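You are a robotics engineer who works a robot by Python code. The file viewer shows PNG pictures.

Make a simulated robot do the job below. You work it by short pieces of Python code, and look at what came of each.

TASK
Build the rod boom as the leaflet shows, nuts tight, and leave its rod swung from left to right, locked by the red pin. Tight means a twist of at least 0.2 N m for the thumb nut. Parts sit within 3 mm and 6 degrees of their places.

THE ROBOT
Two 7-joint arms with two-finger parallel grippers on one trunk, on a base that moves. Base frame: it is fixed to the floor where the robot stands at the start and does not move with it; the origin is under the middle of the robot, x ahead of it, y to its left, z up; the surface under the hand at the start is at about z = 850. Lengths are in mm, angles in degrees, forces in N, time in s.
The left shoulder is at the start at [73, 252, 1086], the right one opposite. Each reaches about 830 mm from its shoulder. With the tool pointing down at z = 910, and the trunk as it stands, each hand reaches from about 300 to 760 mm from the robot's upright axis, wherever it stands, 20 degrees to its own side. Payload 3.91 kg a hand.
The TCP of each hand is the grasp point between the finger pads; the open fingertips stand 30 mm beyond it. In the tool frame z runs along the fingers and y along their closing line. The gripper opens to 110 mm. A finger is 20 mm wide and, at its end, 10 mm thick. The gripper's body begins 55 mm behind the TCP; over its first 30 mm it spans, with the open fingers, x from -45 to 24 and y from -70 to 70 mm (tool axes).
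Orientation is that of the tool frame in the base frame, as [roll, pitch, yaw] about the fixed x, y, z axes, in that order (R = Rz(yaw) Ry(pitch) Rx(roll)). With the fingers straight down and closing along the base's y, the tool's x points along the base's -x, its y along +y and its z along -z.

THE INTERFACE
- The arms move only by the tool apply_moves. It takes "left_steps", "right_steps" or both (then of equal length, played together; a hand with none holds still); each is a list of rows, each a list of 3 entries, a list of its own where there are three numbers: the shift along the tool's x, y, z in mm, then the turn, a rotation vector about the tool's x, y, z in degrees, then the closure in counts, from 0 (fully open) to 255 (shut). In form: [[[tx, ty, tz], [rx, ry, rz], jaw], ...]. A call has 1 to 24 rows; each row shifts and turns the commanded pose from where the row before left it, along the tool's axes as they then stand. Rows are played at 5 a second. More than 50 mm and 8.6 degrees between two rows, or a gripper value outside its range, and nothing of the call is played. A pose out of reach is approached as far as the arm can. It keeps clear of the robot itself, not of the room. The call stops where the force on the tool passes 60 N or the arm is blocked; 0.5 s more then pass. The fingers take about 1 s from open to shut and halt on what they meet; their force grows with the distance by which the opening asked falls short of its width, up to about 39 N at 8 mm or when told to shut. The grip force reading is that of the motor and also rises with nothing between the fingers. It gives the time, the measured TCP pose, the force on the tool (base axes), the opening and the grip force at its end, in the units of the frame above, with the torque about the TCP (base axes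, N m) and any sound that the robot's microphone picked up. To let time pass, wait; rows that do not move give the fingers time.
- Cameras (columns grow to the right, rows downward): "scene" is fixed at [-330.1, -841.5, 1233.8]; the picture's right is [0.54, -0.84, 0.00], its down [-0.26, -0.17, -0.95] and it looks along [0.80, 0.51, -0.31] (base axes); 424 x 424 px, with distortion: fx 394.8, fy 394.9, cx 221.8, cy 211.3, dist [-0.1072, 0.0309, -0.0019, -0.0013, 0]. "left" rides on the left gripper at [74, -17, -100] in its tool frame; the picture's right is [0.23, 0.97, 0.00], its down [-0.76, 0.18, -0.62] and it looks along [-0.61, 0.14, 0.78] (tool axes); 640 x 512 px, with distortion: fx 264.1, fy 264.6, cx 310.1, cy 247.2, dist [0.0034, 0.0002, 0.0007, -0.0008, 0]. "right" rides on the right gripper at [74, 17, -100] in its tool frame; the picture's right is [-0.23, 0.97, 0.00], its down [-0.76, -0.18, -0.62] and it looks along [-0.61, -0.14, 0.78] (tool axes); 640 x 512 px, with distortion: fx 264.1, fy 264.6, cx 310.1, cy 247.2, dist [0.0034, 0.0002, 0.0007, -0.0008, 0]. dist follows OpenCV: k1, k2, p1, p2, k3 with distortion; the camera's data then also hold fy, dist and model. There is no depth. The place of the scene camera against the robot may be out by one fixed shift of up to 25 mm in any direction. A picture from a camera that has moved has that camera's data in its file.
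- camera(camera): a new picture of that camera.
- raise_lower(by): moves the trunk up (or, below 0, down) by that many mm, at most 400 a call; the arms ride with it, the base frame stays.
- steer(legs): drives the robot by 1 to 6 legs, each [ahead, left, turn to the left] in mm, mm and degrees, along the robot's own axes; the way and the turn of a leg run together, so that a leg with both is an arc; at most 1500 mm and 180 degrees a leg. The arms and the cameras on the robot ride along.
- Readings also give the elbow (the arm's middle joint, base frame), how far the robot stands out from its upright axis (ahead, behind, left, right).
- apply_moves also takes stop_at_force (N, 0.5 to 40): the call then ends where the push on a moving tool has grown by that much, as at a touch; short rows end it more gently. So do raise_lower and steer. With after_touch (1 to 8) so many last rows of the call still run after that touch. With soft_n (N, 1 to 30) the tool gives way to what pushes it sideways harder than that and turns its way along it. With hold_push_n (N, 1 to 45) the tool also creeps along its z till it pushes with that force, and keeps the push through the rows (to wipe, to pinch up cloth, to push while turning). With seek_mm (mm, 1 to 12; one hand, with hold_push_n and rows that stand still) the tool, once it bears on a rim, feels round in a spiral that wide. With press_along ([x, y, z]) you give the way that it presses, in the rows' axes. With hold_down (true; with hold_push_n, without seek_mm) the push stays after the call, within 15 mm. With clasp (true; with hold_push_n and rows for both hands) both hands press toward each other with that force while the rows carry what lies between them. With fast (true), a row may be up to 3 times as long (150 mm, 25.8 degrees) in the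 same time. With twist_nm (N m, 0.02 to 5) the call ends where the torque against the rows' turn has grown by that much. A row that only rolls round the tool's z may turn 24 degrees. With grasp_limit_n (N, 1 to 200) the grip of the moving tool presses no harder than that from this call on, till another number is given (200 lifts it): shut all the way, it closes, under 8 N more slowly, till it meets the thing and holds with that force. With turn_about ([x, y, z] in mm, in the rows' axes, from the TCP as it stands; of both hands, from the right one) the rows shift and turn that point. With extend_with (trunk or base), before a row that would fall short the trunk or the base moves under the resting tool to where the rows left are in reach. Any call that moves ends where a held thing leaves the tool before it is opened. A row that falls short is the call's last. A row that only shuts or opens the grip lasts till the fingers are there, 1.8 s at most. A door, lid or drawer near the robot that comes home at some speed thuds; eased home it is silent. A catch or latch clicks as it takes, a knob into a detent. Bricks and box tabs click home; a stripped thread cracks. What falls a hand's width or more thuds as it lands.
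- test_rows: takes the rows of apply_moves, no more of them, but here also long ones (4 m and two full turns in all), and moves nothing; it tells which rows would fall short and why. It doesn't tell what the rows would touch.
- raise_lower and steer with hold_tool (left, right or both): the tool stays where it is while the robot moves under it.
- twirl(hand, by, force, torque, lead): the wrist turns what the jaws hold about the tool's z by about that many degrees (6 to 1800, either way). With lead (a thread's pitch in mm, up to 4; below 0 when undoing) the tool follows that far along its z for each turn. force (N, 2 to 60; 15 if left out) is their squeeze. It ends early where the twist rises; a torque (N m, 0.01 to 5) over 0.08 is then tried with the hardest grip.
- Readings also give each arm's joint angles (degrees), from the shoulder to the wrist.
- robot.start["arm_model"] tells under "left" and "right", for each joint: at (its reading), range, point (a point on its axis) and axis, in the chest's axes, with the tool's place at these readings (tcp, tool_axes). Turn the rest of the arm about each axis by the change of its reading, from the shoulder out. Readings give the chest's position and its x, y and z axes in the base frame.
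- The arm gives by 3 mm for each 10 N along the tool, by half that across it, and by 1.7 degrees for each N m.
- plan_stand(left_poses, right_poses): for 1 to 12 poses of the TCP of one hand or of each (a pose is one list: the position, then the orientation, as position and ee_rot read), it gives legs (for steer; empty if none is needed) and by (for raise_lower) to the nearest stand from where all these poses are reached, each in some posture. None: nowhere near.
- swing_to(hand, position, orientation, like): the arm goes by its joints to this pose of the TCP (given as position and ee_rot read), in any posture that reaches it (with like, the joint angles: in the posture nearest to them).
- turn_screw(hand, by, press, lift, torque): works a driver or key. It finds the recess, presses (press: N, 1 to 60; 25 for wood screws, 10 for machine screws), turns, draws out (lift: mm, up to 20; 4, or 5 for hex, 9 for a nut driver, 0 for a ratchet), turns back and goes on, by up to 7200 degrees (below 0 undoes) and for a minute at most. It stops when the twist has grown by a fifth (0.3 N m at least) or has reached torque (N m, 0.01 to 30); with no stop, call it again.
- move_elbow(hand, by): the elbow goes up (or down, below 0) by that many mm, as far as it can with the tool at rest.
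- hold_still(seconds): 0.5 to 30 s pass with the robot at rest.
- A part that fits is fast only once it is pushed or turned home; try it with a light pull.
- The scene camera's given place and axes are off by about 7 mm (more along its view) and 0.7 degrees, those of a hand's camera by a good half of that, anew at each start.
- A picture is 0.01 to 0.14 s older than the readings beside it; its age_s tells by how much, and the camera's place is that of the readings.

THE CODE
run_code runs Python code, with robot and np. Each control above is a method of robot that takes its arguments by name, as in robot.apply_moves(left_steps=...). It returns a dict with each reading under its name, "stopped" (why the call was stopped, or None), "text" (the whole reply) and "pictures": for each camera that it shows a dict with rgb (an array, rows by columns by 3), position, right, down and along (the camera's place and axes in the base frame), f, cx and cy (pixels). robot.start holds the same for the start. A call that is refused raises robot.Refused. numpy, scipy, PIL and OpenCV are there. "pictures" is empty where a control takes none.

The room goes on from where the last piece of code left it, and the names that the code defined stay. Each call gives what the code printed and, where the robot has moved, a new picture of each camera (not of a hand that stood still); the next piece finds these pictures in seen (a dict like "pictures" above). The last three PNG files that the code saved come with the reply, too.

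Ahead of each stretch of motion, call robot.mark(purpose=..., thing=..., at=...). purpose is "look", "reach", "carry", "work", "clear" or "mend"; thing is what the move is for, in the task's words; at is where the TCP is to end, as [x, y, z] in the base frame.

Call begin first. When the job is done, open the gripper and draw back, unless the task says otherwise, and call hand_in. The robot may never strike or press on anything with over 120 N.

Request:
begin()

```text
The code runs in /workdir/runs/start0.
time_s: 0.0
left_position: [483.2, 5.4, 1144.3]
left_ee_rot: [180.0, 0.0, -180.0]
left_ft_force: [0.0, -0.3, 0.7]
left_moment: [0.0, 0.01, -0.01]
left_grip_width: 110.1
left_grasp_force: 0.0
left_joint angles: [149.9, 9.4, -87.0, 76.7, -63.2, 103.4, -108.7]
left_elbow: [364.3, 277.4, 1249.6]
right_position: [308.6, -302.6, 1154.0]
right_ee_rot: [180.0, 0.0, -180.0]
right_ft_force: [-0.1, 0.5, 0.7]
right_moment: [0.04, -0.02, 0.02]
right_grip_width: 110.0
right_grasp_force: 0.0
right_joint angles: [35.8, 127.8, 31.3, 124.2, 141.1, -93.3, 45.1]
right_elbow: [79.4, -506.9, 1302.0]
trunk travel left (down, up): [-350.0, 164.0]
robot x, y, heading: [-1.6, 0.9, 0.0]
stands out: [531.0, 306.0, 342.0, 586.0]
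chest position: [55.0, 0.5, 1097.1]
chest axes: [[0.8595, 0.0, -0.5112], [0.0, 1.0, 0.0], [0.5112, 0.0, 0.8595]]
at 0 s; pictures: scene, right, left
```

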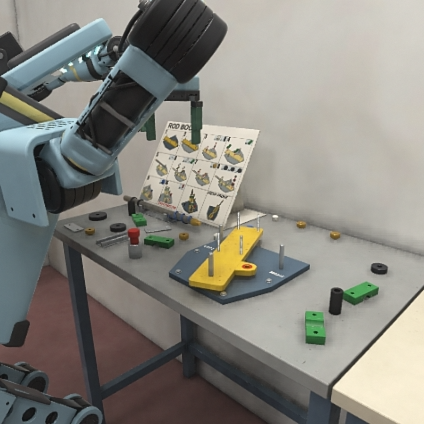

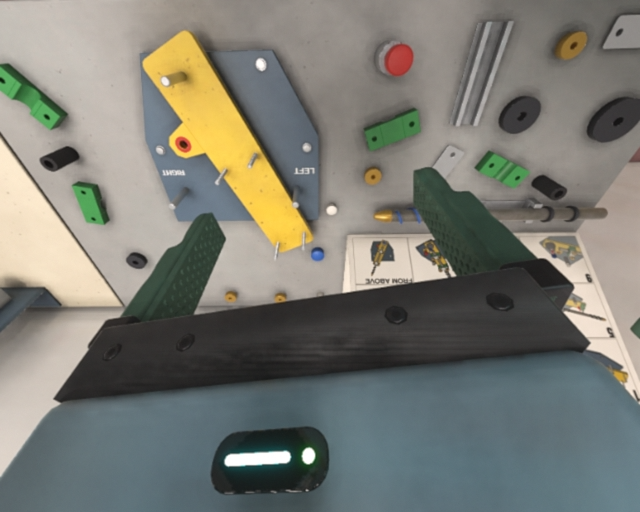

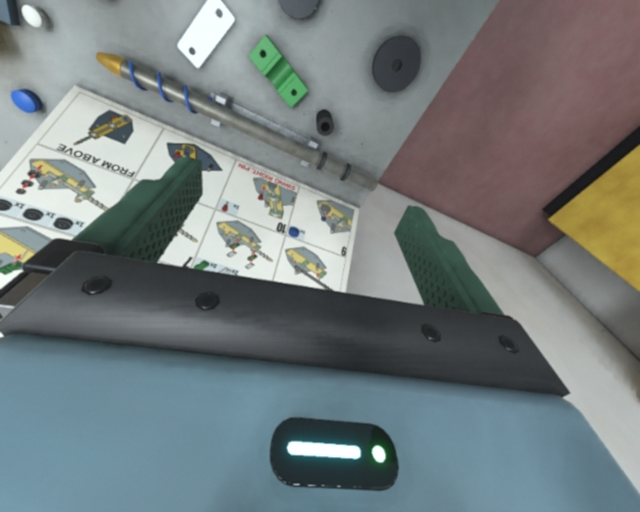

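```python
import cv2, os
from PIL import Image
print(os.getcwd())
print(robot.start.keys())
for k,p in robot.start['pictures'].items():
    print(k, {a:(b if a!='rgb' else b.shape) for a,b in p.items()})
print(robot.start['arm_model'])
def save(p,name,scale=2,box=None,rot=False):
    im=p['rgb'] if isinstance(p,dict) else p
    if box is not None:
        x0,y0,x1,y1=box; im=im[y0:y1,x0:x1]
    im=cv2.resize(im,None,fx=scale,fy=scale,interpolation=cv2.INTER_CUBIC)
    if rot: im=im[::-1,::-1]
    Image.fromarray(np.ascontiguousarray(im)).save(name)
P0=robot.start['pictures']
save(P0['scene'],'a.png',4,(40,100,424,360))
save(P0['right'],'b.png',2.5,(0,0,640,330),rot=True)
save(P0['left'],'c.png',3,(0,0,450,330),rot=True)
```

```text
/workdir/runs/start0
dict_keys(['stopped', 'text', 'time_s', 'left_position', 'left_ee_rot', 'left_ft_force', 'left_moment', 'left_grip_width', 'left_grasp_force', 'left_joint angles', 'left_elbow', 'right_position', 'right_ee_rot', 'right_ft_force', 'right_moment', 'right_grip_width', 'right_grasp_force', 'right_joint angles', 'right_elbow', 'trunk travel left (down, up)', 'robot x, y, heading', 'stands out', 'chest position', 'chest axes', 'pictures', 'arm_model'])
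scene {'position': array([-330.1, -841.5, 1233.8]), 'right': array([ 0.5366, -0.8438,  0.    ]), 'down': array([-0.2611, -0.166 , -0.9509]), 'along': array([ 0.8024,  0.5103, -0.3094]), 'f': 394.8, 'cx': 221.8, 'cy': 211.3, 'fy': 394.9, 'dist': array([-0.1072,  0.0309, -0.0019, -0.0013,  0.    ]), 'model': 'radial', 'age_s': 0.094, 'rgb': (424, 424, 3)}
right {'position': array([ 234.4, -285.8, 1254.9]), 'right': array([2.265e-01, 9.740e-01, 3.000e-04]), 'down': array([ 0.7617, -0.1774,  0.6231]), 'along': array([ 0.607 , -0.1409, -0.7821]), 'f': 264.1, 'cx': 310.1, 'cy': 247.2, 'fy': 264.6, 'dist': array([ 0.0034,  0.0002,  0.0007, -0.0008,  0.    ]), 'model': 'radial', 'age_s': 0.068, 'rgb': (512, 640, 3)}
left {'position': array([ 410.1,  -12.7, 1243.8]), 'right': array([-2.306e-01,  9.730e-01,  1.000e-04]), 'down': array([0.7601, 0.18  , 0.6243]), 'along': array([ 0.6076,  0.144 , -0.7811]), 'f': 264.1, 'cx': 310.1, 'cy': 247.2, 'fy': 264.6, 'dist': array([ 0.0034,  0.0002,  0.0007, -0.0008,  0.    ]), 'model': 'radial', 'age_s': 0.078, 'rgb': (512, 640, 3)}
{'left': {'at': [149.93, 9.4, -87.01, 76.65, -63.16, 103.42, -108.65], 'range': [[-66.0, 170.0], [-23.0, 147.0], [-147.0, 147.0], [2.0, 144.0], [-164.0, 164.0], [-115.0, 115.0], [-172.0, 172.0]], 'point': [[20.0, 182.0, 0.0], [20.0, 252.0, 0.0], [69.4, 268.3, 85.2], [185.6, 276.8, 289.1], [214.5, 197.9, 348.3], [245.8, 5.5, 423.5], [273.9, 5.5, 376.2]], 'axis': [[0.0, -1.0, 0.0], [-0.8654, 0.0, 0.5011], [-0.4944, -0.1633, -0.8538], [0.8685, -0.0515, -0.4931], [-0.1497, 0.9209, -0.3599], [0.8138, 0.3215, 0.4842], [-0.5115, 0.0006, 0.8593]], 'slides': [False, False, False, False, False, False, False], 'tcp': [343.0, 5.4, 260.2], 'tool_axes': [[-0.8593, -0.0018, -0.5115], [-0.0012, 1.0, -0.0014], [0.5115, -0.0006, -0.8593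]]}, 'right': {'at': [35.79, 127.8, 31.3, 124.2, 141.09, -93.26, 45.11], 'range': [[-66.0, 170.0], [-23.0, 147.0], [-147.0, 147.0], [2.0, 144.0], [-164.0, 164.0], [-115.0, 115.0], [-172.0, 172.0]], 'point': [[20.0, -182.0, 0.0], [20.0, -252.0, 0.0], [-15.8, -330.9, 49.6], [-85.7, -505.4, 190.4], [-30.3, -450.1, 257.1], [90.0, -302.3, 342.6], [118.2, -302.3, 295.3]], 'axis': [[0.0, -1.0, 0.0], [-0.8112, 0.0, -0.5848], [-0.3585, -0.7901, 0.4972], [-0.8163, 0.5237, 0.2438], [0.5761, 0.7075, 0.4093], [0.6089, -0.7056, 0.3625], [0.5116, 0.0, -0.8592]], 'slides': [False, False, False, False, False, False, False], 'tcp': [187.2, -302.3, 179.3], 'tool_axes': [[-0.8592, -0.0002, -0.5116], [-0.0002, 1.0, -0.0001], [0.5116, 0.0, -0.8592]]}}
at 0 s; pictures: a.png, b.png, c.png
```

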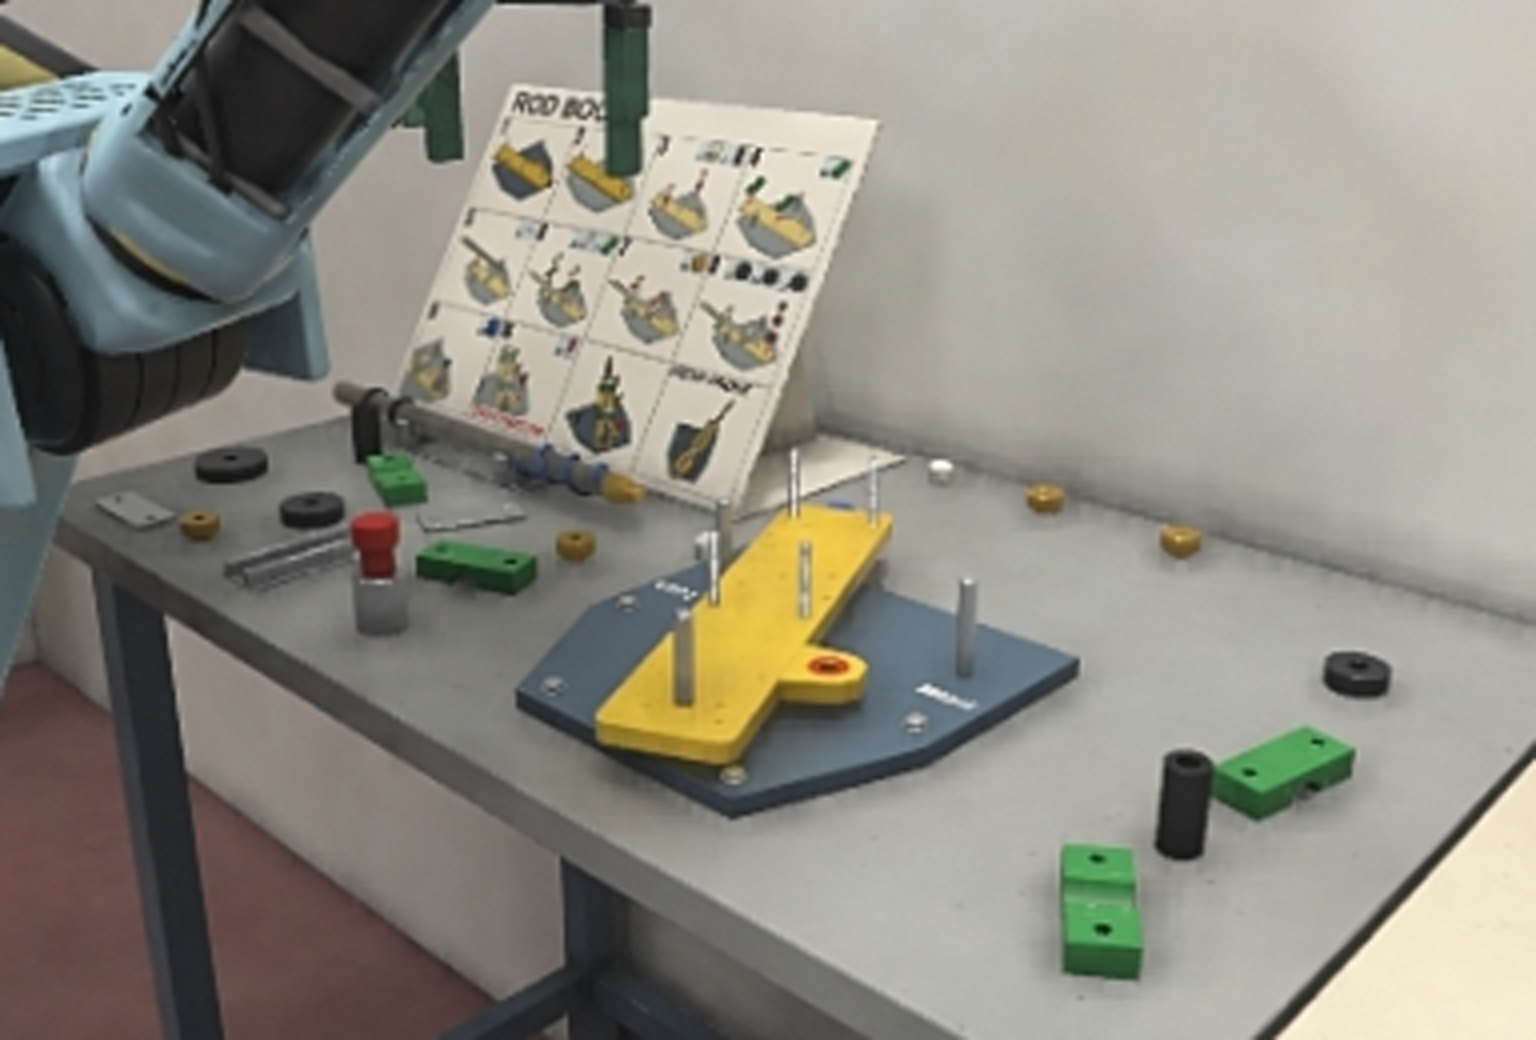

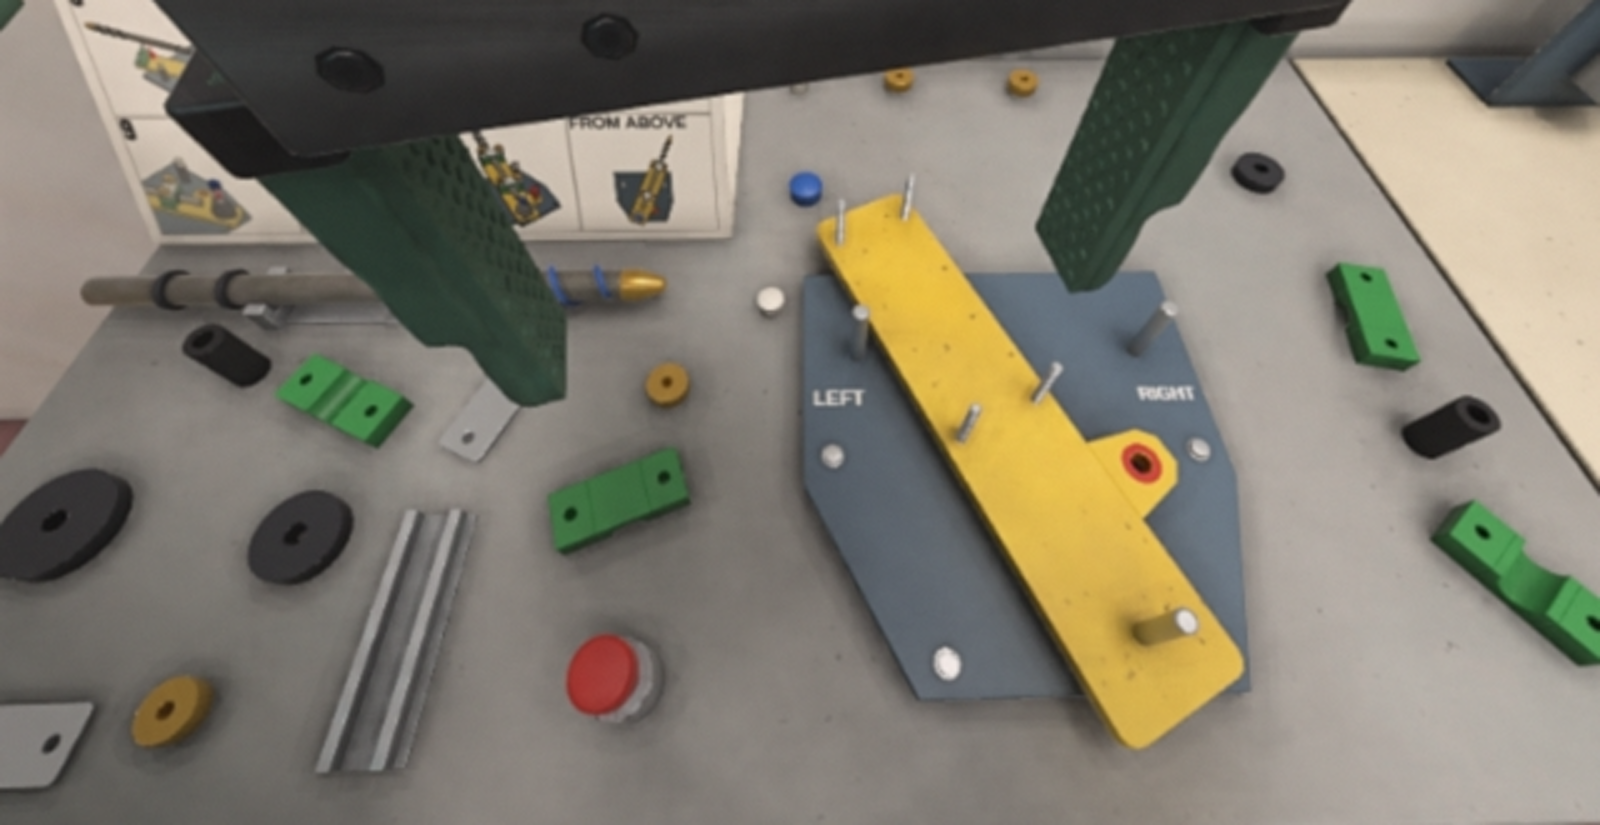

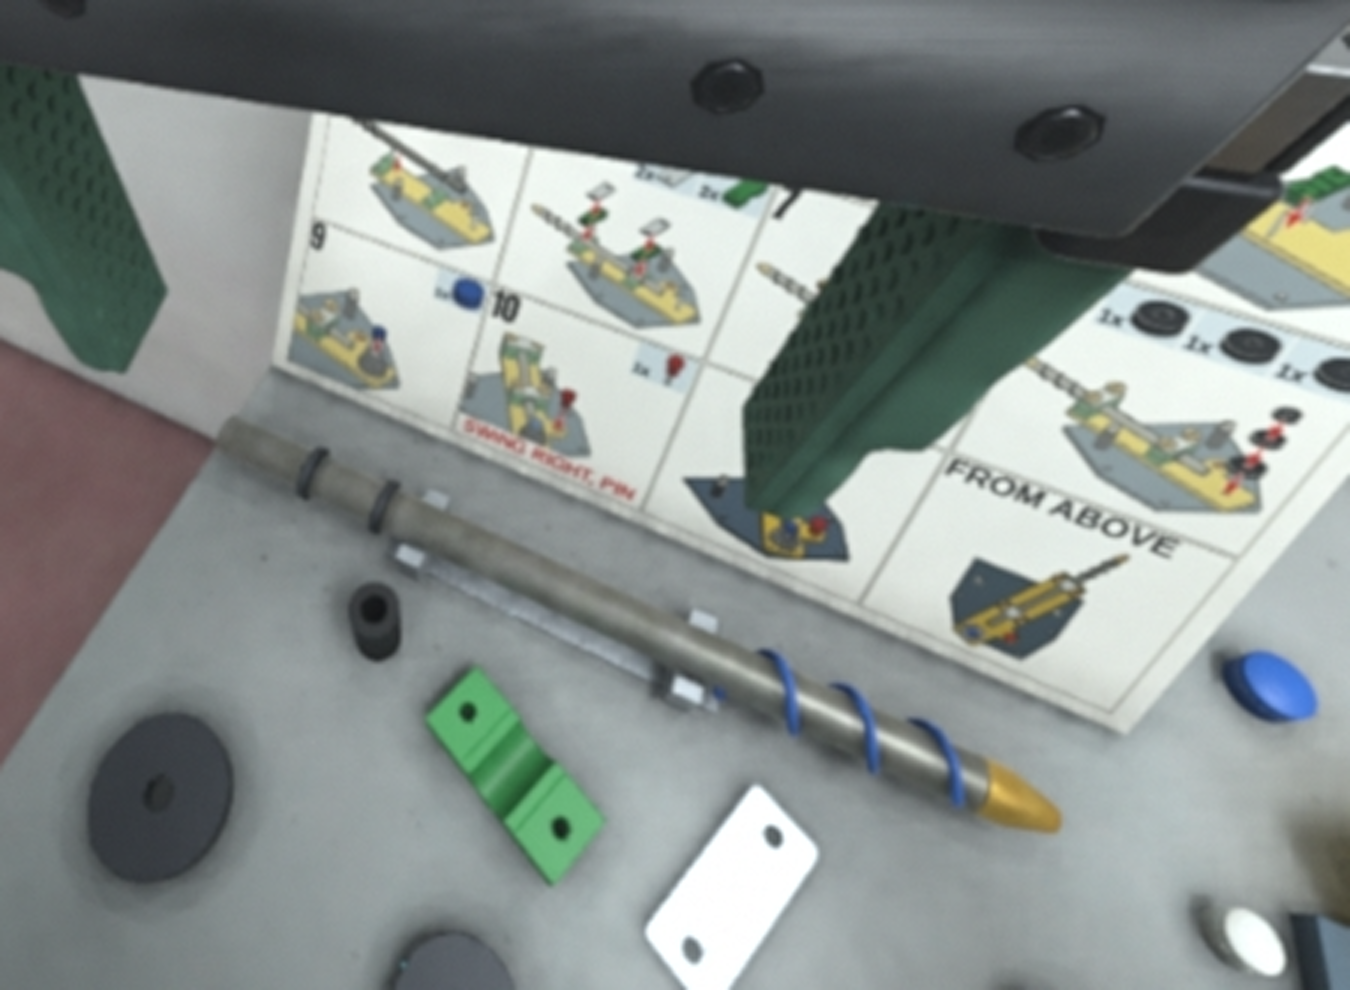

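```python
from scipy.spatial.transform import Rotation as Rot
np.set_printoptions(precision=1,suppress=True,linewidth=160)
def K(p): return np.array([[p['f'],0,p['cx']],[0,p.get('fy',p['f']),p['cy']],[0,0,1.]])
def Rc(p):
    M=np.array([p['right'],p['down'],p['along']]).T
    u,s,vt=np.linalg.svd(M); return u@vt
def ray(p,u,v):
    xy=cv2.undistortPoints(np.array([[[u,v]]],float),K(p),np.array(p['dist'],float))[0,0]
    d=Rc(p)@np.array([xy[0],xy[1],1.]); return np.array(p['position'],float),d/np.linalg.norm(d)
def onz(p,u,v,z):
    o,d=ray(p,u,v); return o+d*(z-o[2])/d[2]
def proj(p,X):
    X=np.atleast_2d(np.array(X,float))
    Xc=(X-np.array(p['position']))@Rc(p)
    uv,_=cv2.projectPoints(Xc,np.zeros(3),np.zeros(3),K(p),np.array(p['dist'],float))
    return uv[:,0].squeeze()
def tri(*obs):
    A=np.zeros((3,3));b=np.zeros(3);rs=[]
    for p,u,v in obs:
        o,d=ray(p,u,v);M=np.eye(3)-np.outer(d,d);A+=M;b+=M@o;rs.append((o,M))
    X=np.linalg.solve(A,b)
    return X,np.array([np.linalg.norm(M@(X-o)) for o,M in rs])
S,Rr,L=P0['scene'],P0['right'],P0['left']
sc=lambda x,y:(S,40+x/4,100+y/4)
rr=lambda x,y:(Rr,640-x/2.5-.5,330-y/2.5-.5)
ll=lambda x,y:(L,450-x/3-.5,330-y/3-.5)
print('leaf BR',tri(sc(737,512),rr(733,237),ll(1125,733)))
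print('leaf BL',tri(rr(160,243),ll(273,368)))
print('big disc',tri(sc(231,458),rr(55,520),ll(158,793)))
print('tip',tri(sc(645,495),rr(665,285),ll(1060,823)))
print('rod end',tri(sc(337,390),rr(85,292),ll(222,430)))
print('blue',tri(rr(806,185),ll(1272,683)))
print('white',tri(rr(770,298),ll(1255,940)))
print('red',tri(sc(375,520),rr(602,675)))
print('post',tri(sc(684,615),rr(1186,622)))
print('postR',tri(sc(967,580),rr(1169,309)))
print('hole',tri(sc(828,666),rr(1141,463)))
print('disc s',tri(sc(1358,665),rr(1258,168)))
print('sleeve',tri(sc(1188,760),rr(1478,413)))
```

```text
leaf BR (array([ 532.4, -292.2,  852. ]), array([7.5, 6.9, 4.8]))
leaf BL (array([602.6, 111.4, 872.2]), array([2.2, 2.2]))
big disc (array([417.9,  94.4, 860.7]), array([11.1,  9.2,  5.1]))
tip (array([ 488.8, -244. ,  870.6]), array([9. , 9.4, 5.3]))
rod end (array([564.4, 126.6, 873.6]), array([ 9.5, 10.6,  4.1]))
blue (array([ 557.5, -346.9,  867.4]), array([0.5, 0.5]))
white (array([ 463.2, -302.2,  872.1]), array([0.1, 0.1]))
red (array([ 279.2, -202.7,  909.3]), array([6.7, 6.7]))
post (array([ 238.9, -449.6,  921.9]), array([5., 5.]))
postR (array([ 383.1, -534.8,  907.4]), array([3.3, 3.3]))
hole (array([ 312.4, -489.7,  874.8]), array([4.3, 4.3]))
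disc s (array([ 509.3, -718.1,  850.7]), array([3.8, 3.8]))
sleeve (array([ 291.5, -684. ,  886.9]), array([3.6, 3.6]))
at 0 s; pictures: none, as the robot has not moved
```

```python
BR=np.array([532,-292,852.]);BL=np.array([603,111,855.])
e=(BL-BR);e[2]=0;e/=np.linalg.norm(e)
for nm,B,px in [('TR',BR,sc(880,120)),('TL',BL,sc(513,85))]:
    o,d=ray(*px); t=((B-o)@e)/(d@e); X=o+t*d; print(nm,X,X-B,np.linalg.norm(X-B))
print(proj(S,BR),proj(S,BL), sc(737,512)[1:])
for nm,px in [('tblFL',sc(57,510)),('tblBL',sc(340,420)),('tblFR',sc(1260,1038)),('tblBR',sc(1535,745)),('back',sc(1535,625)),('back2',sc(820,425)),('front',sc(960,1038))]:
    print(nm,onz(*px,850))
print(robot.start['text'])
```

```text
TR [ 693.5 -320.5 1106.8] [161.5 -28.5 254.8] 303.00042611370344
TL [ 768.2   81.9 1106.7] [165.2 -29.1 251.7] 302.4439233828786
[221.4 228.2] [133.7 199.2] (224.25, 228.0)
tblFL [284.5 111.5 850. ]
tblBL [549.4  98.9 850. ]
tblFR [ 173.  -755.1  850. ]
tblBR [ 469.8 -817.7  850. ]
back [ 630.2 -800.4  850. ]
back2 [ 751.  -243.9  850. ]
front [ 116.2 -659.3  850. ]
time_s: 0.0
left_position: [483.2, 5.4, 1144.3]
left_ee_rot: [180.0, 0.0, -180.0]
left_ft_force: [0.0, -0.3, 0.7]
left_moment: [0.0, 0.01, -0.01]
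left_grip_width: 110.1
left_grasp_force: 0.0
left_joint angles: [149.9, 9.4, -87.0, 76.7, -63.2, 103.4, -108.7]
left_elbow: [364.3, 277.4, 1249.6]
right_position: [308.6, -302.6, 1154.0]
right_ee_rot: [180.0, 0.0, -180.0]
right_ft_force: [-0.1, 0.5, 0.7]
right_moment: [0.04, -0.02, 0.02]
right_grip_width: 110.0
right_grasp_force: 0.0
right_joint angles: [35.8, 127.8, 31.3, 124.2, 141.1, -93.3, 45.1]
right_elbow: [79.4, -506.9, 1302.0]
trunk travel left (down, up): [-350.0, 164.0]
robot x, y, heading: [-1.6, 0.9, 0.0]
stands out: [531.0, 306.0, 342.0, 586.0]
chest position: [55.0, 0.5, 1097.1]
chest axes: [[0.8595, 0.0, -0.5112], [0.0, 1.0, 0.0], [0.5112, 0.0, 0.8595]]
at 0 s; pictures: none, as the robot has not moved
```

```python
from scipy.spatial.transform import Slerp
ST={'last':robot.start}
def upd(r):
    if 'left_position' in r: ST['last']=r
    return r
def pose(h):
    r=ST['last']; return np.array(r[h+'_position'],float),Rot.from_euler('xyz',r[h+'_ee_rot'],degrees=True).as_matrix()
JAW={'left':0,'right':0}
def jw(w): return float(np.clip(255*(1-w/110.),0,255))
def Rz(a): return Rot.from_euler('z',a,degrees=True).as_matrix()
def Ry(a): return Rot.from_euler('y',a,degrees=True).as_matrix()
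def Rx(a): return Rot.from_euler('x',a,degrees=True).as_matrix()
RD=np.diag([-1.,1,-1])
def down(yaw=0,pitch=0,roll=0): return Rz(yaw)@Ry(-pitch)@Rx(roll)@RD   # pitch>0: fingers lean forward
def eul(R): return Rot.from_matrix(R).as_euler('xyz',degrees=True)
def mkrows(h,wps,step=40,ang=8,start=None):
    p,R=start if start is not None else pose(h); j=JAW[h]; rows=[]
    for w in wps:
        p1=np.array(w[0],float) if w[0] is not None else p
        R1=w[1] if len(w)>1 and w[1] is not None else R
        j1=w[2] if len(w)>2 and w[2] is not None else j
        st=w[3] if len(w)>3 else step
        rv=Rot.from_matrix(R.T@R1).as_rotvec(degrees=True)
        n=max(1,int(np.ceil(np.linalg.norm(p1-p)/st)),int(np.ceil(np.linalg.norm(rv)/ang)))
        dR=Rot.from_rotvec(rv/n,degrees=True).as_matrix(); Rk=R.copy()
        for k in range(n):
            rows.append([[float(x) for x in Rk.T@(p1-p)/n],[float(x) for x in rv/n],int(round(j+(j1-j)*(k+1)/n))]); Rk=Rk@dR
        p,R,j=p1,R1,j1
    return rows
def rep(r,h):
    R=Rot.from_euler('xyz',r[h+'_ee_rot'],degrees=True).as_matrix(); M=R@RD.T
    print(h,'t',r['time_s'],'pos',r[h+'_position'],'rpy*',eul(M),'F',r[h+'_ft_force'],'M',r[h+'_moment'],'w',r[h+'_grip_width'],'g',r[h+'_grasp_force'],'stop',r['stopped'])
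    for l in r['text'].split('\n'):
        k=l.split(':')[0]
        if not(k.startswith('left_') or k.startswith('right_') or k in('time_s','trunk travel left (down, up)','robot x, y, heading','stands out','chest position','chest axes')): print('   >',l)
def play(h,rows,**kw):
    r=None
    for i in range(0,len(rows),24):
        r=upd(robot.apply_moves(**{h+'_steps':rows[i:i+24]},**kw)); JAW[h]=rows[i:i+24][-1][2]
        if r['stopped']: break
    rep(r,h); return r
def go(h,wps,step=40,ang=8,**kw): return play(h,mkrows(h,wps,step,ang),**kw)
def test(h,wps):
    rows=mkrows(h,wps,step=4000,ang=720)
    r=robot.test_rows(**{h+'_steps':rows}); print(r['text']); return r
def cam(n):
    r=robot.camera(camera=n); return r['pictures'][n]
CAMOFF={'left':np.array([74,-17,-100.]),'right':np.array([74,17,-100.])}
LC=np.array([649,-105,980.]); LN=np.array([-0.83,0.146,0.54]); LU=np.array([0.535,-0.095,0.84])
R1=down(-10-13,40)
c1=LC+LU*45+LN*215
p1=c1-R1@CAMOFF['left']; print(p1,(p1+R1[:,2]*30-LC)@LN)
for s in(-1,1):print((p1+R1@[0,60*s,30]-LC)@LN,(p1+R1@[-45,70*s,-55]-LC)@LN)
test('left',[(p1,R1)])
```

```text
[ 612.6 -109.5 1104.9] 68.72277946071243
80.11756714323485 149.3546249807149
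57.32799177818993 122.76678705482918
every row is in reach
at 0 s; pictures: scene
```

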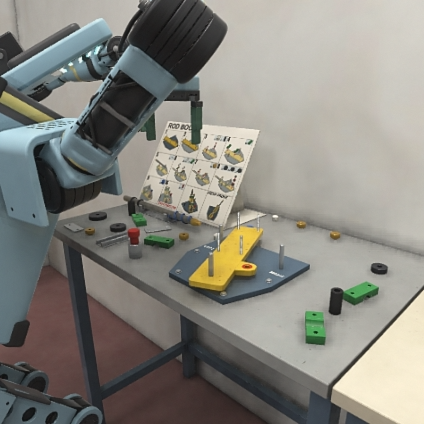

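```python
R1=Rz(-10)@Ry(-42)@Rz(-13)@RD
c1=LC+LU*30+LN*215
p1=c1-R1@CAMOFF['left']; print(p1)
for s in(-1,1):print((p1+R1@[0,60*s,30]-LC)@LN,(p1+R1@[-45,70*s,-55]-LC)@LN)
robot.mark(purpose='look',thing='leaflet',at=list(p1))
r=go('left',[(p1,R1)],step=30,ang=6)
print(r['pictures'].keys())
L1=cam('left'); save(L1,'a.png',2.5,(0,0,640,340),rot=True)
```

```text
[ 608.1  -98.  1097.8]
73.26372465869521 144.29174021280812
66.07117866420107 135.90043655256508
left t 2.1 pos [608.8, -97.1, 1098.6] rpy* [ 11.7 -40.6 -27.4] F [-0.9, 0.0, -0.4] M [-0.01, 0.02, 0.0] w 110.1 g 0.0 stop None
   > left joints allow a turn about the tool's z of: [50.0, -320.0]
dict_keys([])
at 2 s; pictures: scene, left, a.png
```

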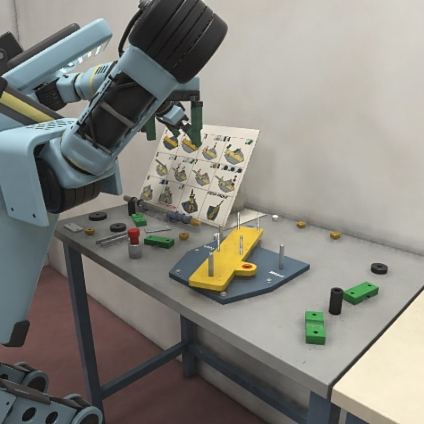

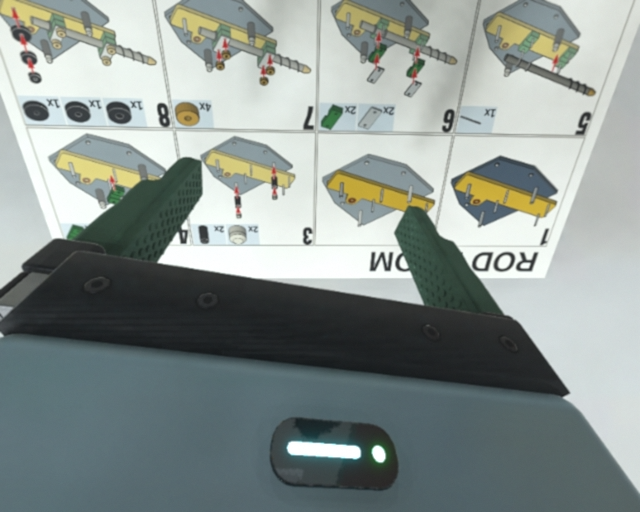

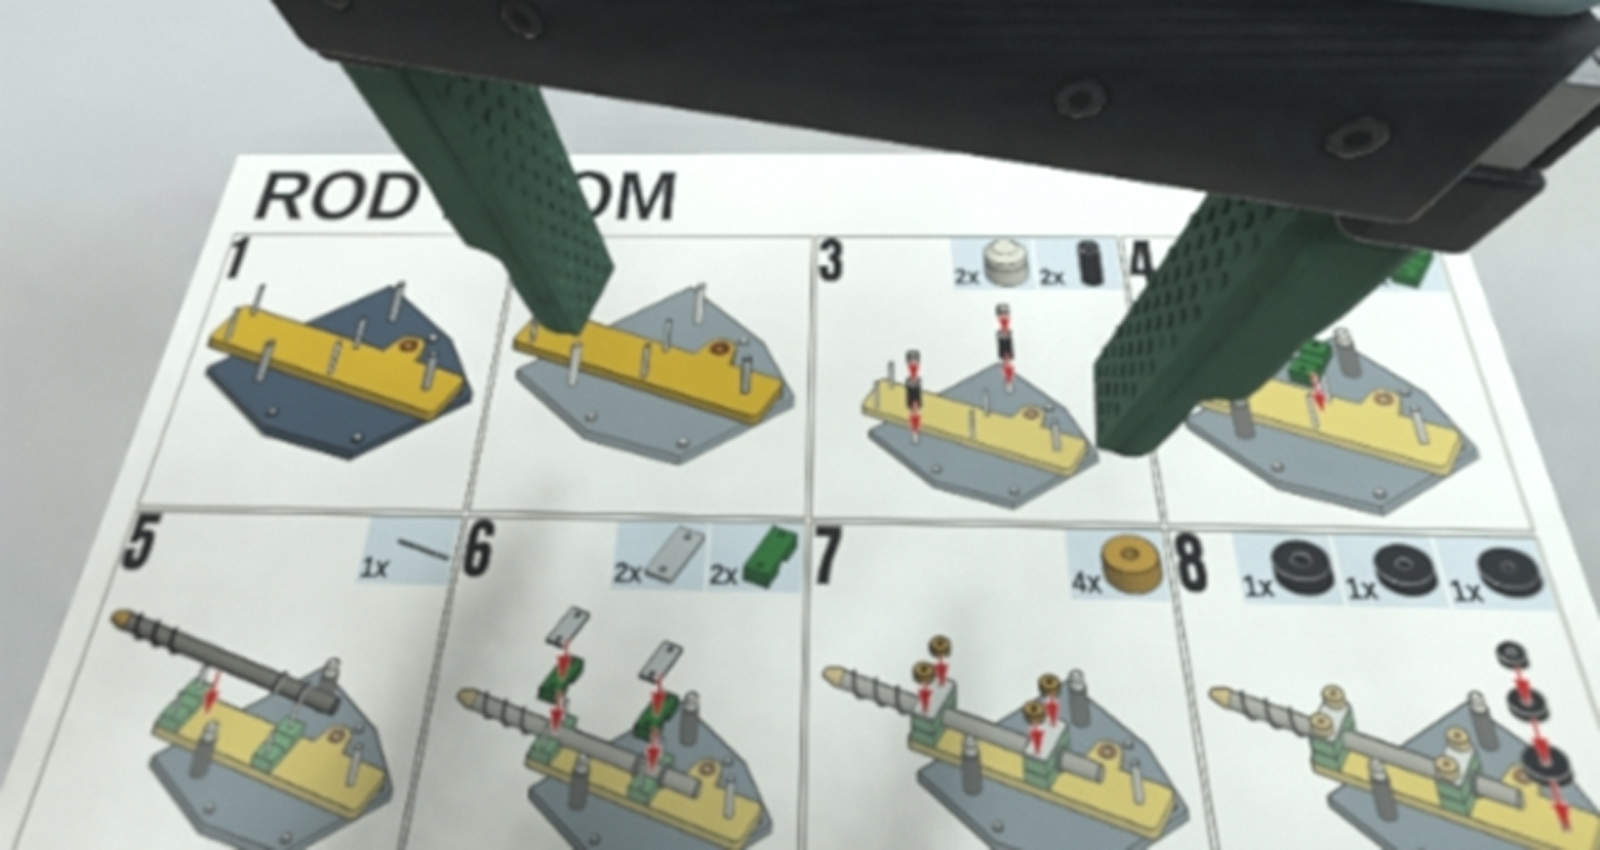

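```python
save(L1,'a.png',5,(40,120,330,260),rot=True)
save(L1,'b.png',5,(315,0,620,140),rot=True)
save(L1,'c.png',5,(0,0,320,140),rot=True)
```

```text
at 2 s; pictures: a.png, b.png, c.png
```

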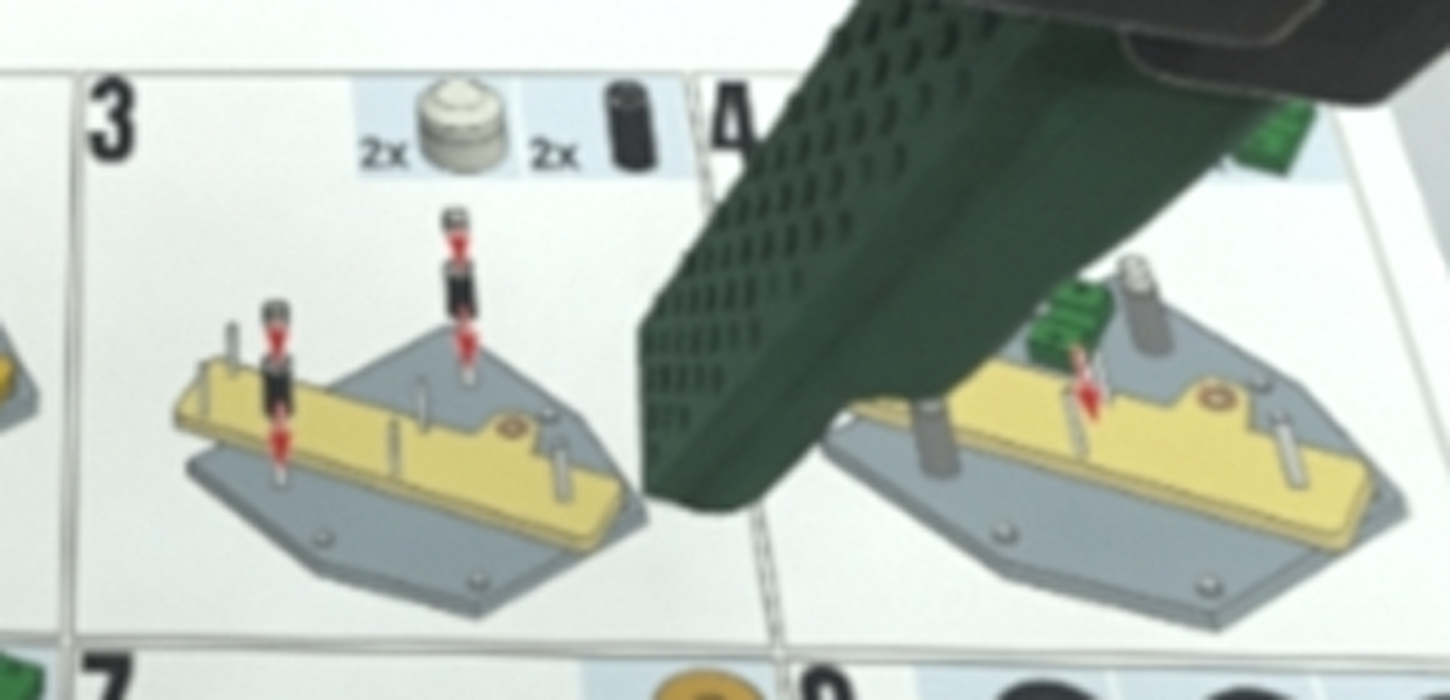

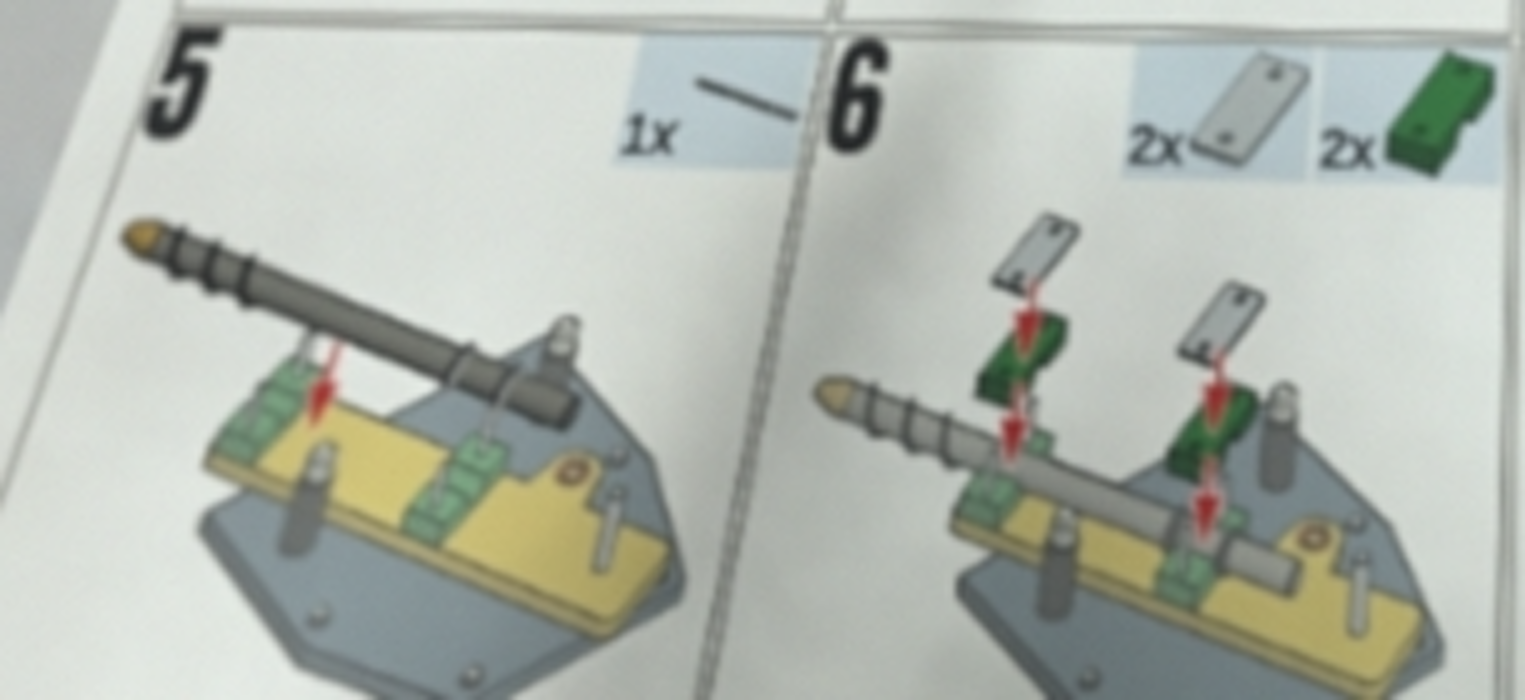

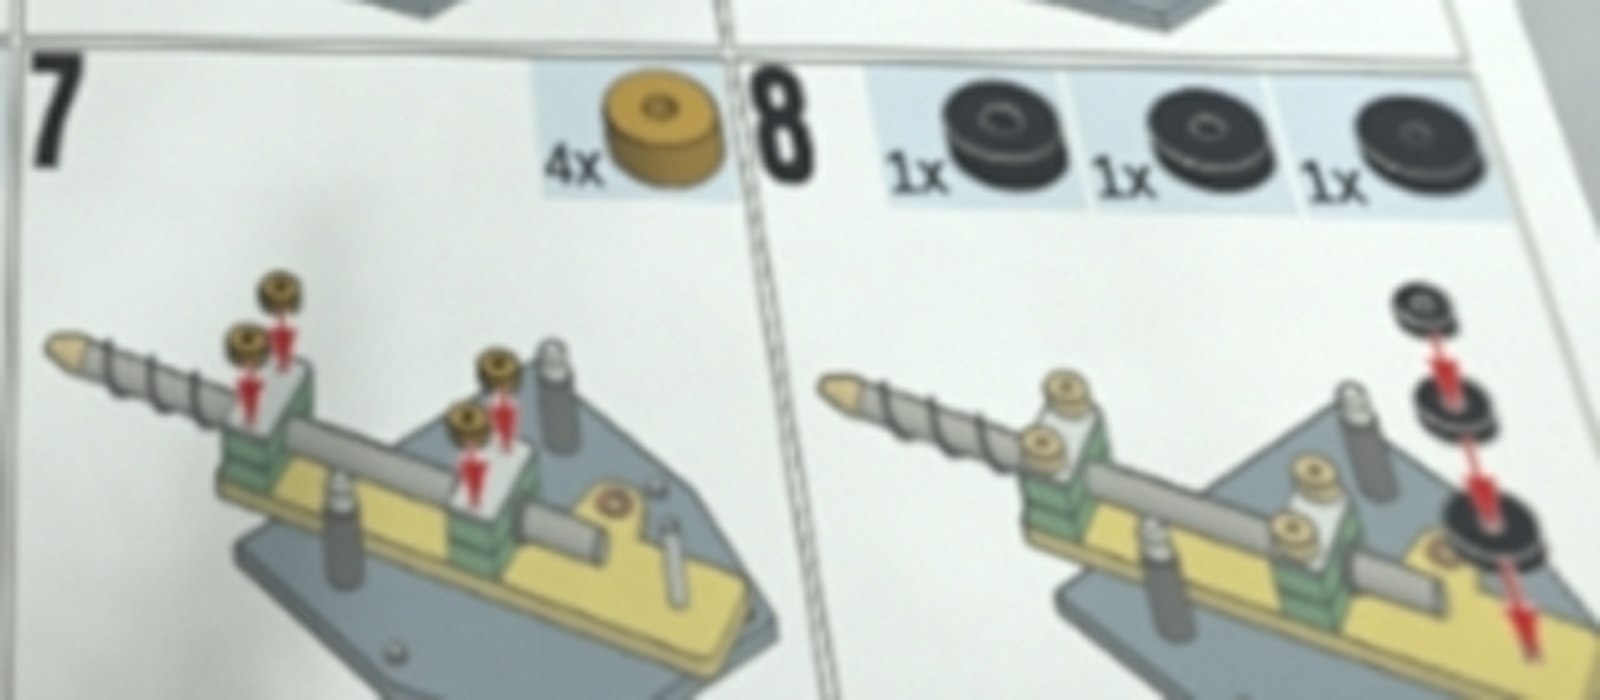

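```python
parts={'sleeveA':(250,372,852),'lowA':(343,397,865),'plateA':(490,415,853),'discL':(55,520,860),'discM':(296,533,860),'nut1':(166,710,860),'plateB':(20,745,853),'rail':(395,640,855),'pin':(602,675,905),'upA':(616,495,865),'nut2':(667,383,860),'white1':(770,298,862),'blue':(806,185,862),'white2':(799,85,860),'nut3':(899,76,860),'nut4':(1023,79,860),'discS':(1258,168,860),'upB':(1376,310,865),'sleeveB':(1425,438,852),'lowB':(1540,580,865),'postL':(860,355,862),'postR':(1137,350,862),'postW':(1145,630,880),'sFL':(840,242,880),'sFR':(906,218,880),'sRL':(962,438,880),'sRR':(1038,400,880),'hole':(1141,463,880),'tip':(665,285,875),'rodend':(85,292,875)}
sh=np.array([72,-251.])
for k,(x,y,z) in parts.items():
    X=onz(*rr(x,y),z); print(k,X,round(np.linalg.norm(X[:2]-sh)))
save(Rr,'a.png',5,(120,20,350,270),rot=True)
```

```text
sleeveA [497.1  35.9 852. ] 513
lowA [457.9 -34.8 865. ] 442
plateA [ 431.5 -118.5  853. ] 383
discL [420.8 108.  860. ] 501
discM [383.3 -23.3 860. ] 386
nut1 [313.8  16.7 860. ] 361
plateB [316.4  83.7 853. ] 414
rail [319.7 -81.8 855. ] 300
pin [ 275.2 -196.6  905. ] 210
upA [ 361.9 -195.9  865. ] 295
nut2 [ 424.3 -228.5  860. ] 353
white1 [ 469.1 -302.6  862. ] 400
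blue [ 562.6 -348.   862. ] 500
white2 [ 680.1 -366.8  860. ] 619
nut3 [ 671.4 -457.5  860. ] 634
nut4 [ 642. -565.  860.] 651
discS [ 499.5 -703.4  860. ] 622
upB [ 366.5 -695.2  865. ] 533
sleeveB [ 288.7 -673.   852. ] 474
lowB [ 211.7 -660.8  865. ] 433
postL [ 414.3 -351.7  862. ] 357
postR [ 377.2 -527.1  862. ] 412
postW [ 237.3 -444.5  880. ] 255
sFL [ 491.4 -357.2  880. ] 433
sFR [ 501.1 -408.3  880. ] 457
sRL [ 343.8 -391.7  880. ] 306
sRR [ 354.8 -443.1  880. ] 342
hole [ 308.4 -483.2  880. ] 331
tip [ 487.2 -235.1  875. ] 415
rodend [568.9 141.  875. ] 633
at 2 s; pictures: a.png
```

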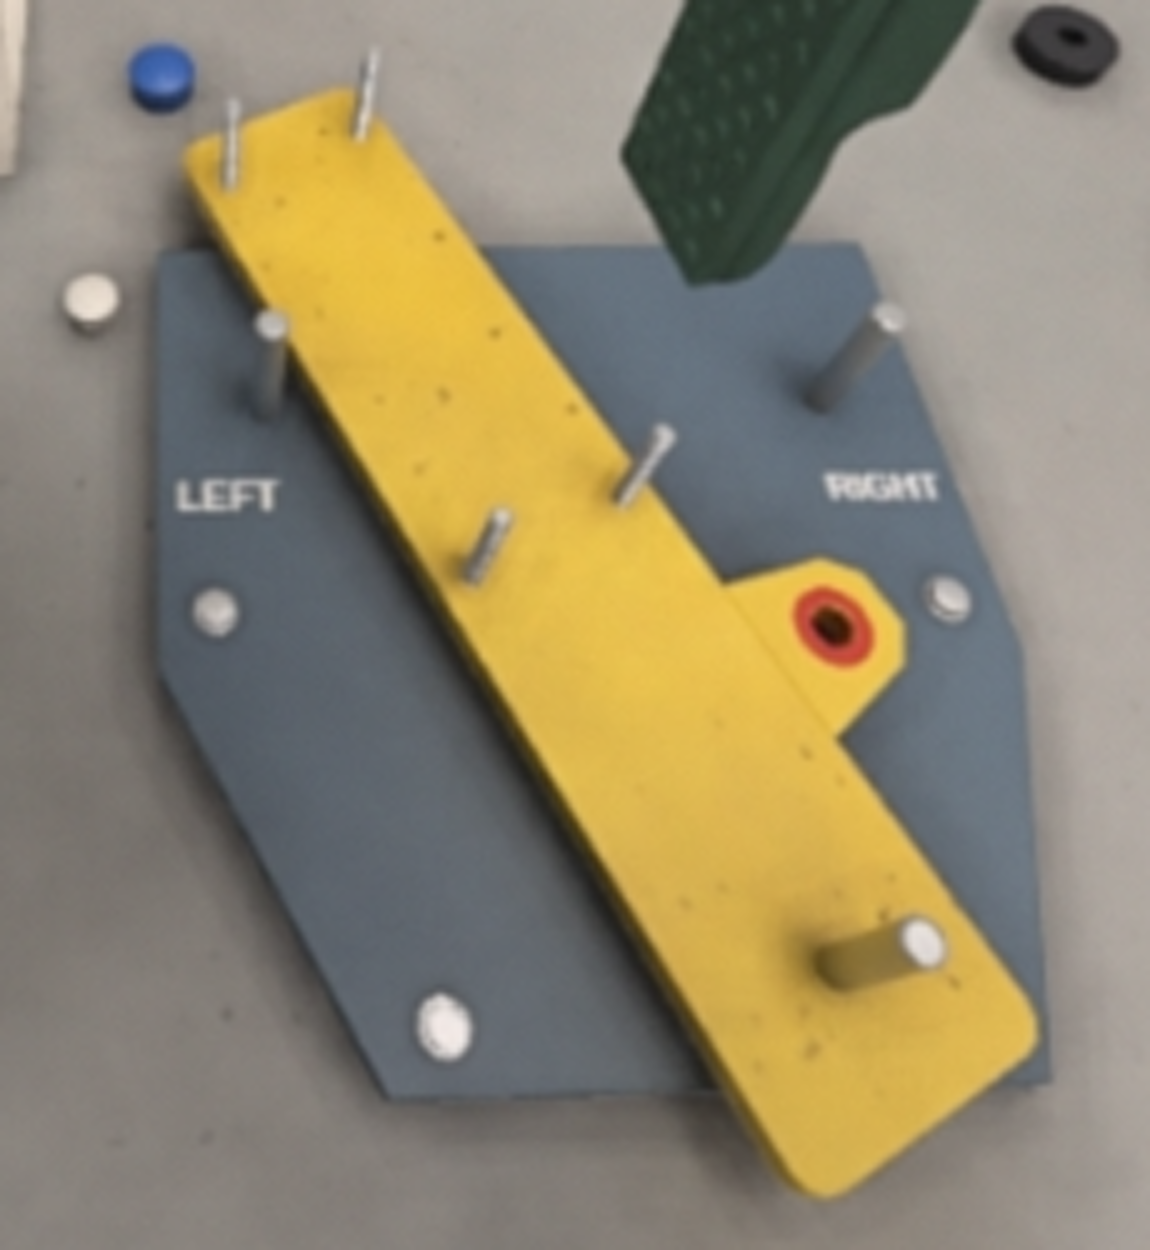

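```python
PP={k:onz(*rr(x,y),z) for k,(x,y,z) in parts.items()}
def ps(p,R): return [float(x) for x in p]+[float(x) for x in eul(R)]
for k in ['sleeveA','discL','plateB','pin','white2','nut3','nut4','discS','lowB','postW','sFR']:
    out=[]
    for z in (882,980):
        r=robot.plan_stand(right_poses=[ps([*PP[k][:2],z],down(0))]); out.append(r['text'].replace('\n',' ')[:150])
    print(k,out)
r=robot.plan_stand(right_poses=[ps([*PP[k][:2],885],down(0)) for k in ['sleeveA','discL','plateB','pin','white2','nut3','nut4','discS','lowB','postW','sFR']]); print(r['text'])
```

```text
sleeveA ['legs: [] by: 0.0', 'legs: [[0.0, 75.0, 0.0]] by: 100.0']
discL ['legs: [] by: 0.0', 'legs: [] by: 100.0']
plateB ['legs: [] by: 0.0', 'legs: [] by: 0.0']
pin ['legs: [] by: 100.0', 'legs: [] by: -100.0']
white2 ['legs: [[75.0, -75.0, 0.0], [0.0, 0.0, 15.0]] by: 0.0', 'legs: [[75.0, -75.0, 0.0], [0.0, 0.0, 15.0]] by: 0.0']
nut3 ['legs: [[75.0, -75.0, 0.0], [0.0, 0.0, 15.0]] by: 0.0', 'legs: [[75.0, -75.0, 0.0], [0.0, 0.0, 15.0]] by: 0.0']
nut4 ['legs: [[75.0, -75.0, 0.0], [0.0, 0.0, 15.0]] by: 0.0', 'legs: [[75.0, -75.0, 0.0], [0.0, 0.0, 15.0]] by: 0.0']
discS ['legs: [[75.0, -75.0, 0.0]] by: 0.0', 'legs: [[75.0, -150.0, 0.0]] by: 0.0']
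lowB ['legs: [] by: 0.0', 'legs: [] by: 0.0']
postW ['legs: [] by: -100.0', 'legs: [] by: 0.0']
sFR ['legs: [] by: 0.0', 'legs: [] by: 0.0']
legs: [[-75.0, -450.0, 0.0], [0.0, 0.0, 90.0]]
by: -300.0
at 2 s; pictures: scene
```

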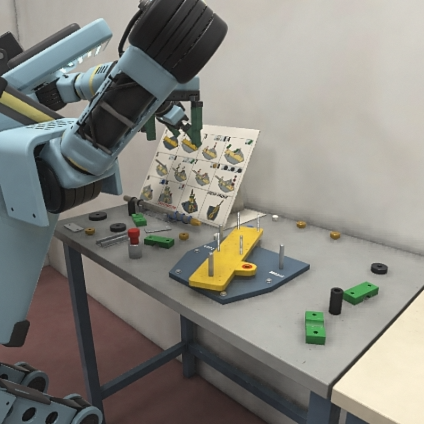

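```python
from scipy.optimize import least_squares
AM=robot.start['arm_model']
def chest(r=None):
    r=r or ST['last']; return np.array(r['chest position'],float),np.array(r['chest axes'],float).T
def fk(h,q,ch=None,allpts=False):
    m=AM[h]; R=np.eye(3); t=np.zeros(3); pts=[]
    for i in range(7):
        a=np.array(m['axis'][i]);a=a/np.linalg.norm(a);pt=np.array(m['point'][i])
        pts.append(R@pt+t)
        Ri=Rot.from_rotvec(a*np.radians(q[i]-m['at'][i])).as_matrix()
        t=R@(pt-Ri@pt)+t; R=R@Ri
    c,C=ch or chest()
    p=c+C@(R@np.array(m['tcp'])+t); Rt=C@R@np.array(m['tool_axes']).T
    if allpts: return p,Rt,[c+C@x for x in pts]
    return p,Rt
print(fk('left',ST['last']['left_joint angles']),pose('left'))
def ik(h,p,R,q0,ch=None):
    lo,hi=np.array(AM[h]['range']).T; q0=np.clip(q0,lo+1.1,hi-1.1)
    def f(q):
        a,b=fk(h,q,ch); return np.r_[a-p,Rot.from_matrix(b@R.T).as_rotvec()*200,(q-q0)*0.01]
    s=least_squares(f,q0,bounds=(lo+1,hi-1)); return s.x,np.linalg.norm(s.fun[:6])
q0=np.array(ST['last']['right_joint angles'])
for k in ['sleeveA','discL','plateB','pin','white2','nut3','nut4','discS','lowB','postW','sFR','sRL']:
    z=882 if k[:4] not in('post','pin') and k[0:2] not in ('sF','sR') else 930
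    q,e=ik('right',np.array([*PP[k][:2],z]),down(0),q0); print(k,q,round(e,1))
for k in ['white2','nut4','discS','postW','pin']:
    print(k); test('right',[([*PP[k][:2],882 if k not in('postW','pin') else 925],down(0))])
```

```text
(array([ 607.4,  -96.6, 1099.8]), array([[-0.7,  0.3,  0.7],
       [ 0.3,  0.9, -0.1],
       [-0.7,  0.2, -0.7]])) (array([ 608.8,  -97.1, 1098.6]), array([[-0.7,  0.3,  0.7],
       [ 0.3,  0.9, -0.1],
       [-0.7,  0.2, -0.7]]))
sleeveA [-63.3 146.   90.  113.   83.7 -67.3  79.5] 116.8
discL [-65.  146.   89.4 123.2  80.8 -60.6  90.1] 159.3
plateB [-65.  146.   88.6 134.9  80.7 -64.2 101.6] 139.9
pin [-15.5 137.5  51.9 143.  113.1 -65.4  82.8] 35.3
white2 [-60.6 146.   89.9  47.8  89.6 -87.1  13.9] 7.3
nut3 [-60.1 146.   87.9  31.3  91.8 -87.9  -2.7] 1.0
nut4 [-58.7 146.   70.7  11.4 108.6 -85.6 -23.2] 5.7
discS [ 96.5  60.7 -37.3  39.9  58.2 -99.8 -29.1] 0.0
lowB [ -21.3   54.7   73.   106.2   73.2 -109.8  -18.8] 0.0
postW [ 58.1 135.  -46.3 143.  110.1 -54.5  18. ] 3.6
sFR [ -8.5 129.2  22.8 100.  117.9 -64.5  24.6] 0.0
sRL [ 31.3 110.4  -4.3 133.7 102.7 -73.5  41. ] 0.0
white2
right hand would fall short: row 1 (row 1: joint 2 at its end (1 is at the shoulder); short by 9.0 mm and 0.0 degrees; another posture of the arm reaches the last pose; with extend_with the robot looks for a place from which the rows are in reach)
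nut4
right hand would fall short: row 1 (row 1: joint 2 at its end (1 is at the shoulder); short by 9.0 mm and 0.0 degrees; the last pose is in reach with the trunk moved by -50.0 mm; with extend_with the robot looks for a place from which the rows are in reach)
discS
every row is in reach
postW
every row is in reach
pin
right hand would fall short: row 1 (row 1: joint 4 at its end (1 is at the shoulder); short by 118.0 mm and 0.0 degrees; the last pose is in reach with the trunk moved by 150.0 mm; with extend_with the robot looks for a place from which the rows are in reach)
at 2 s; pictures: scene
```

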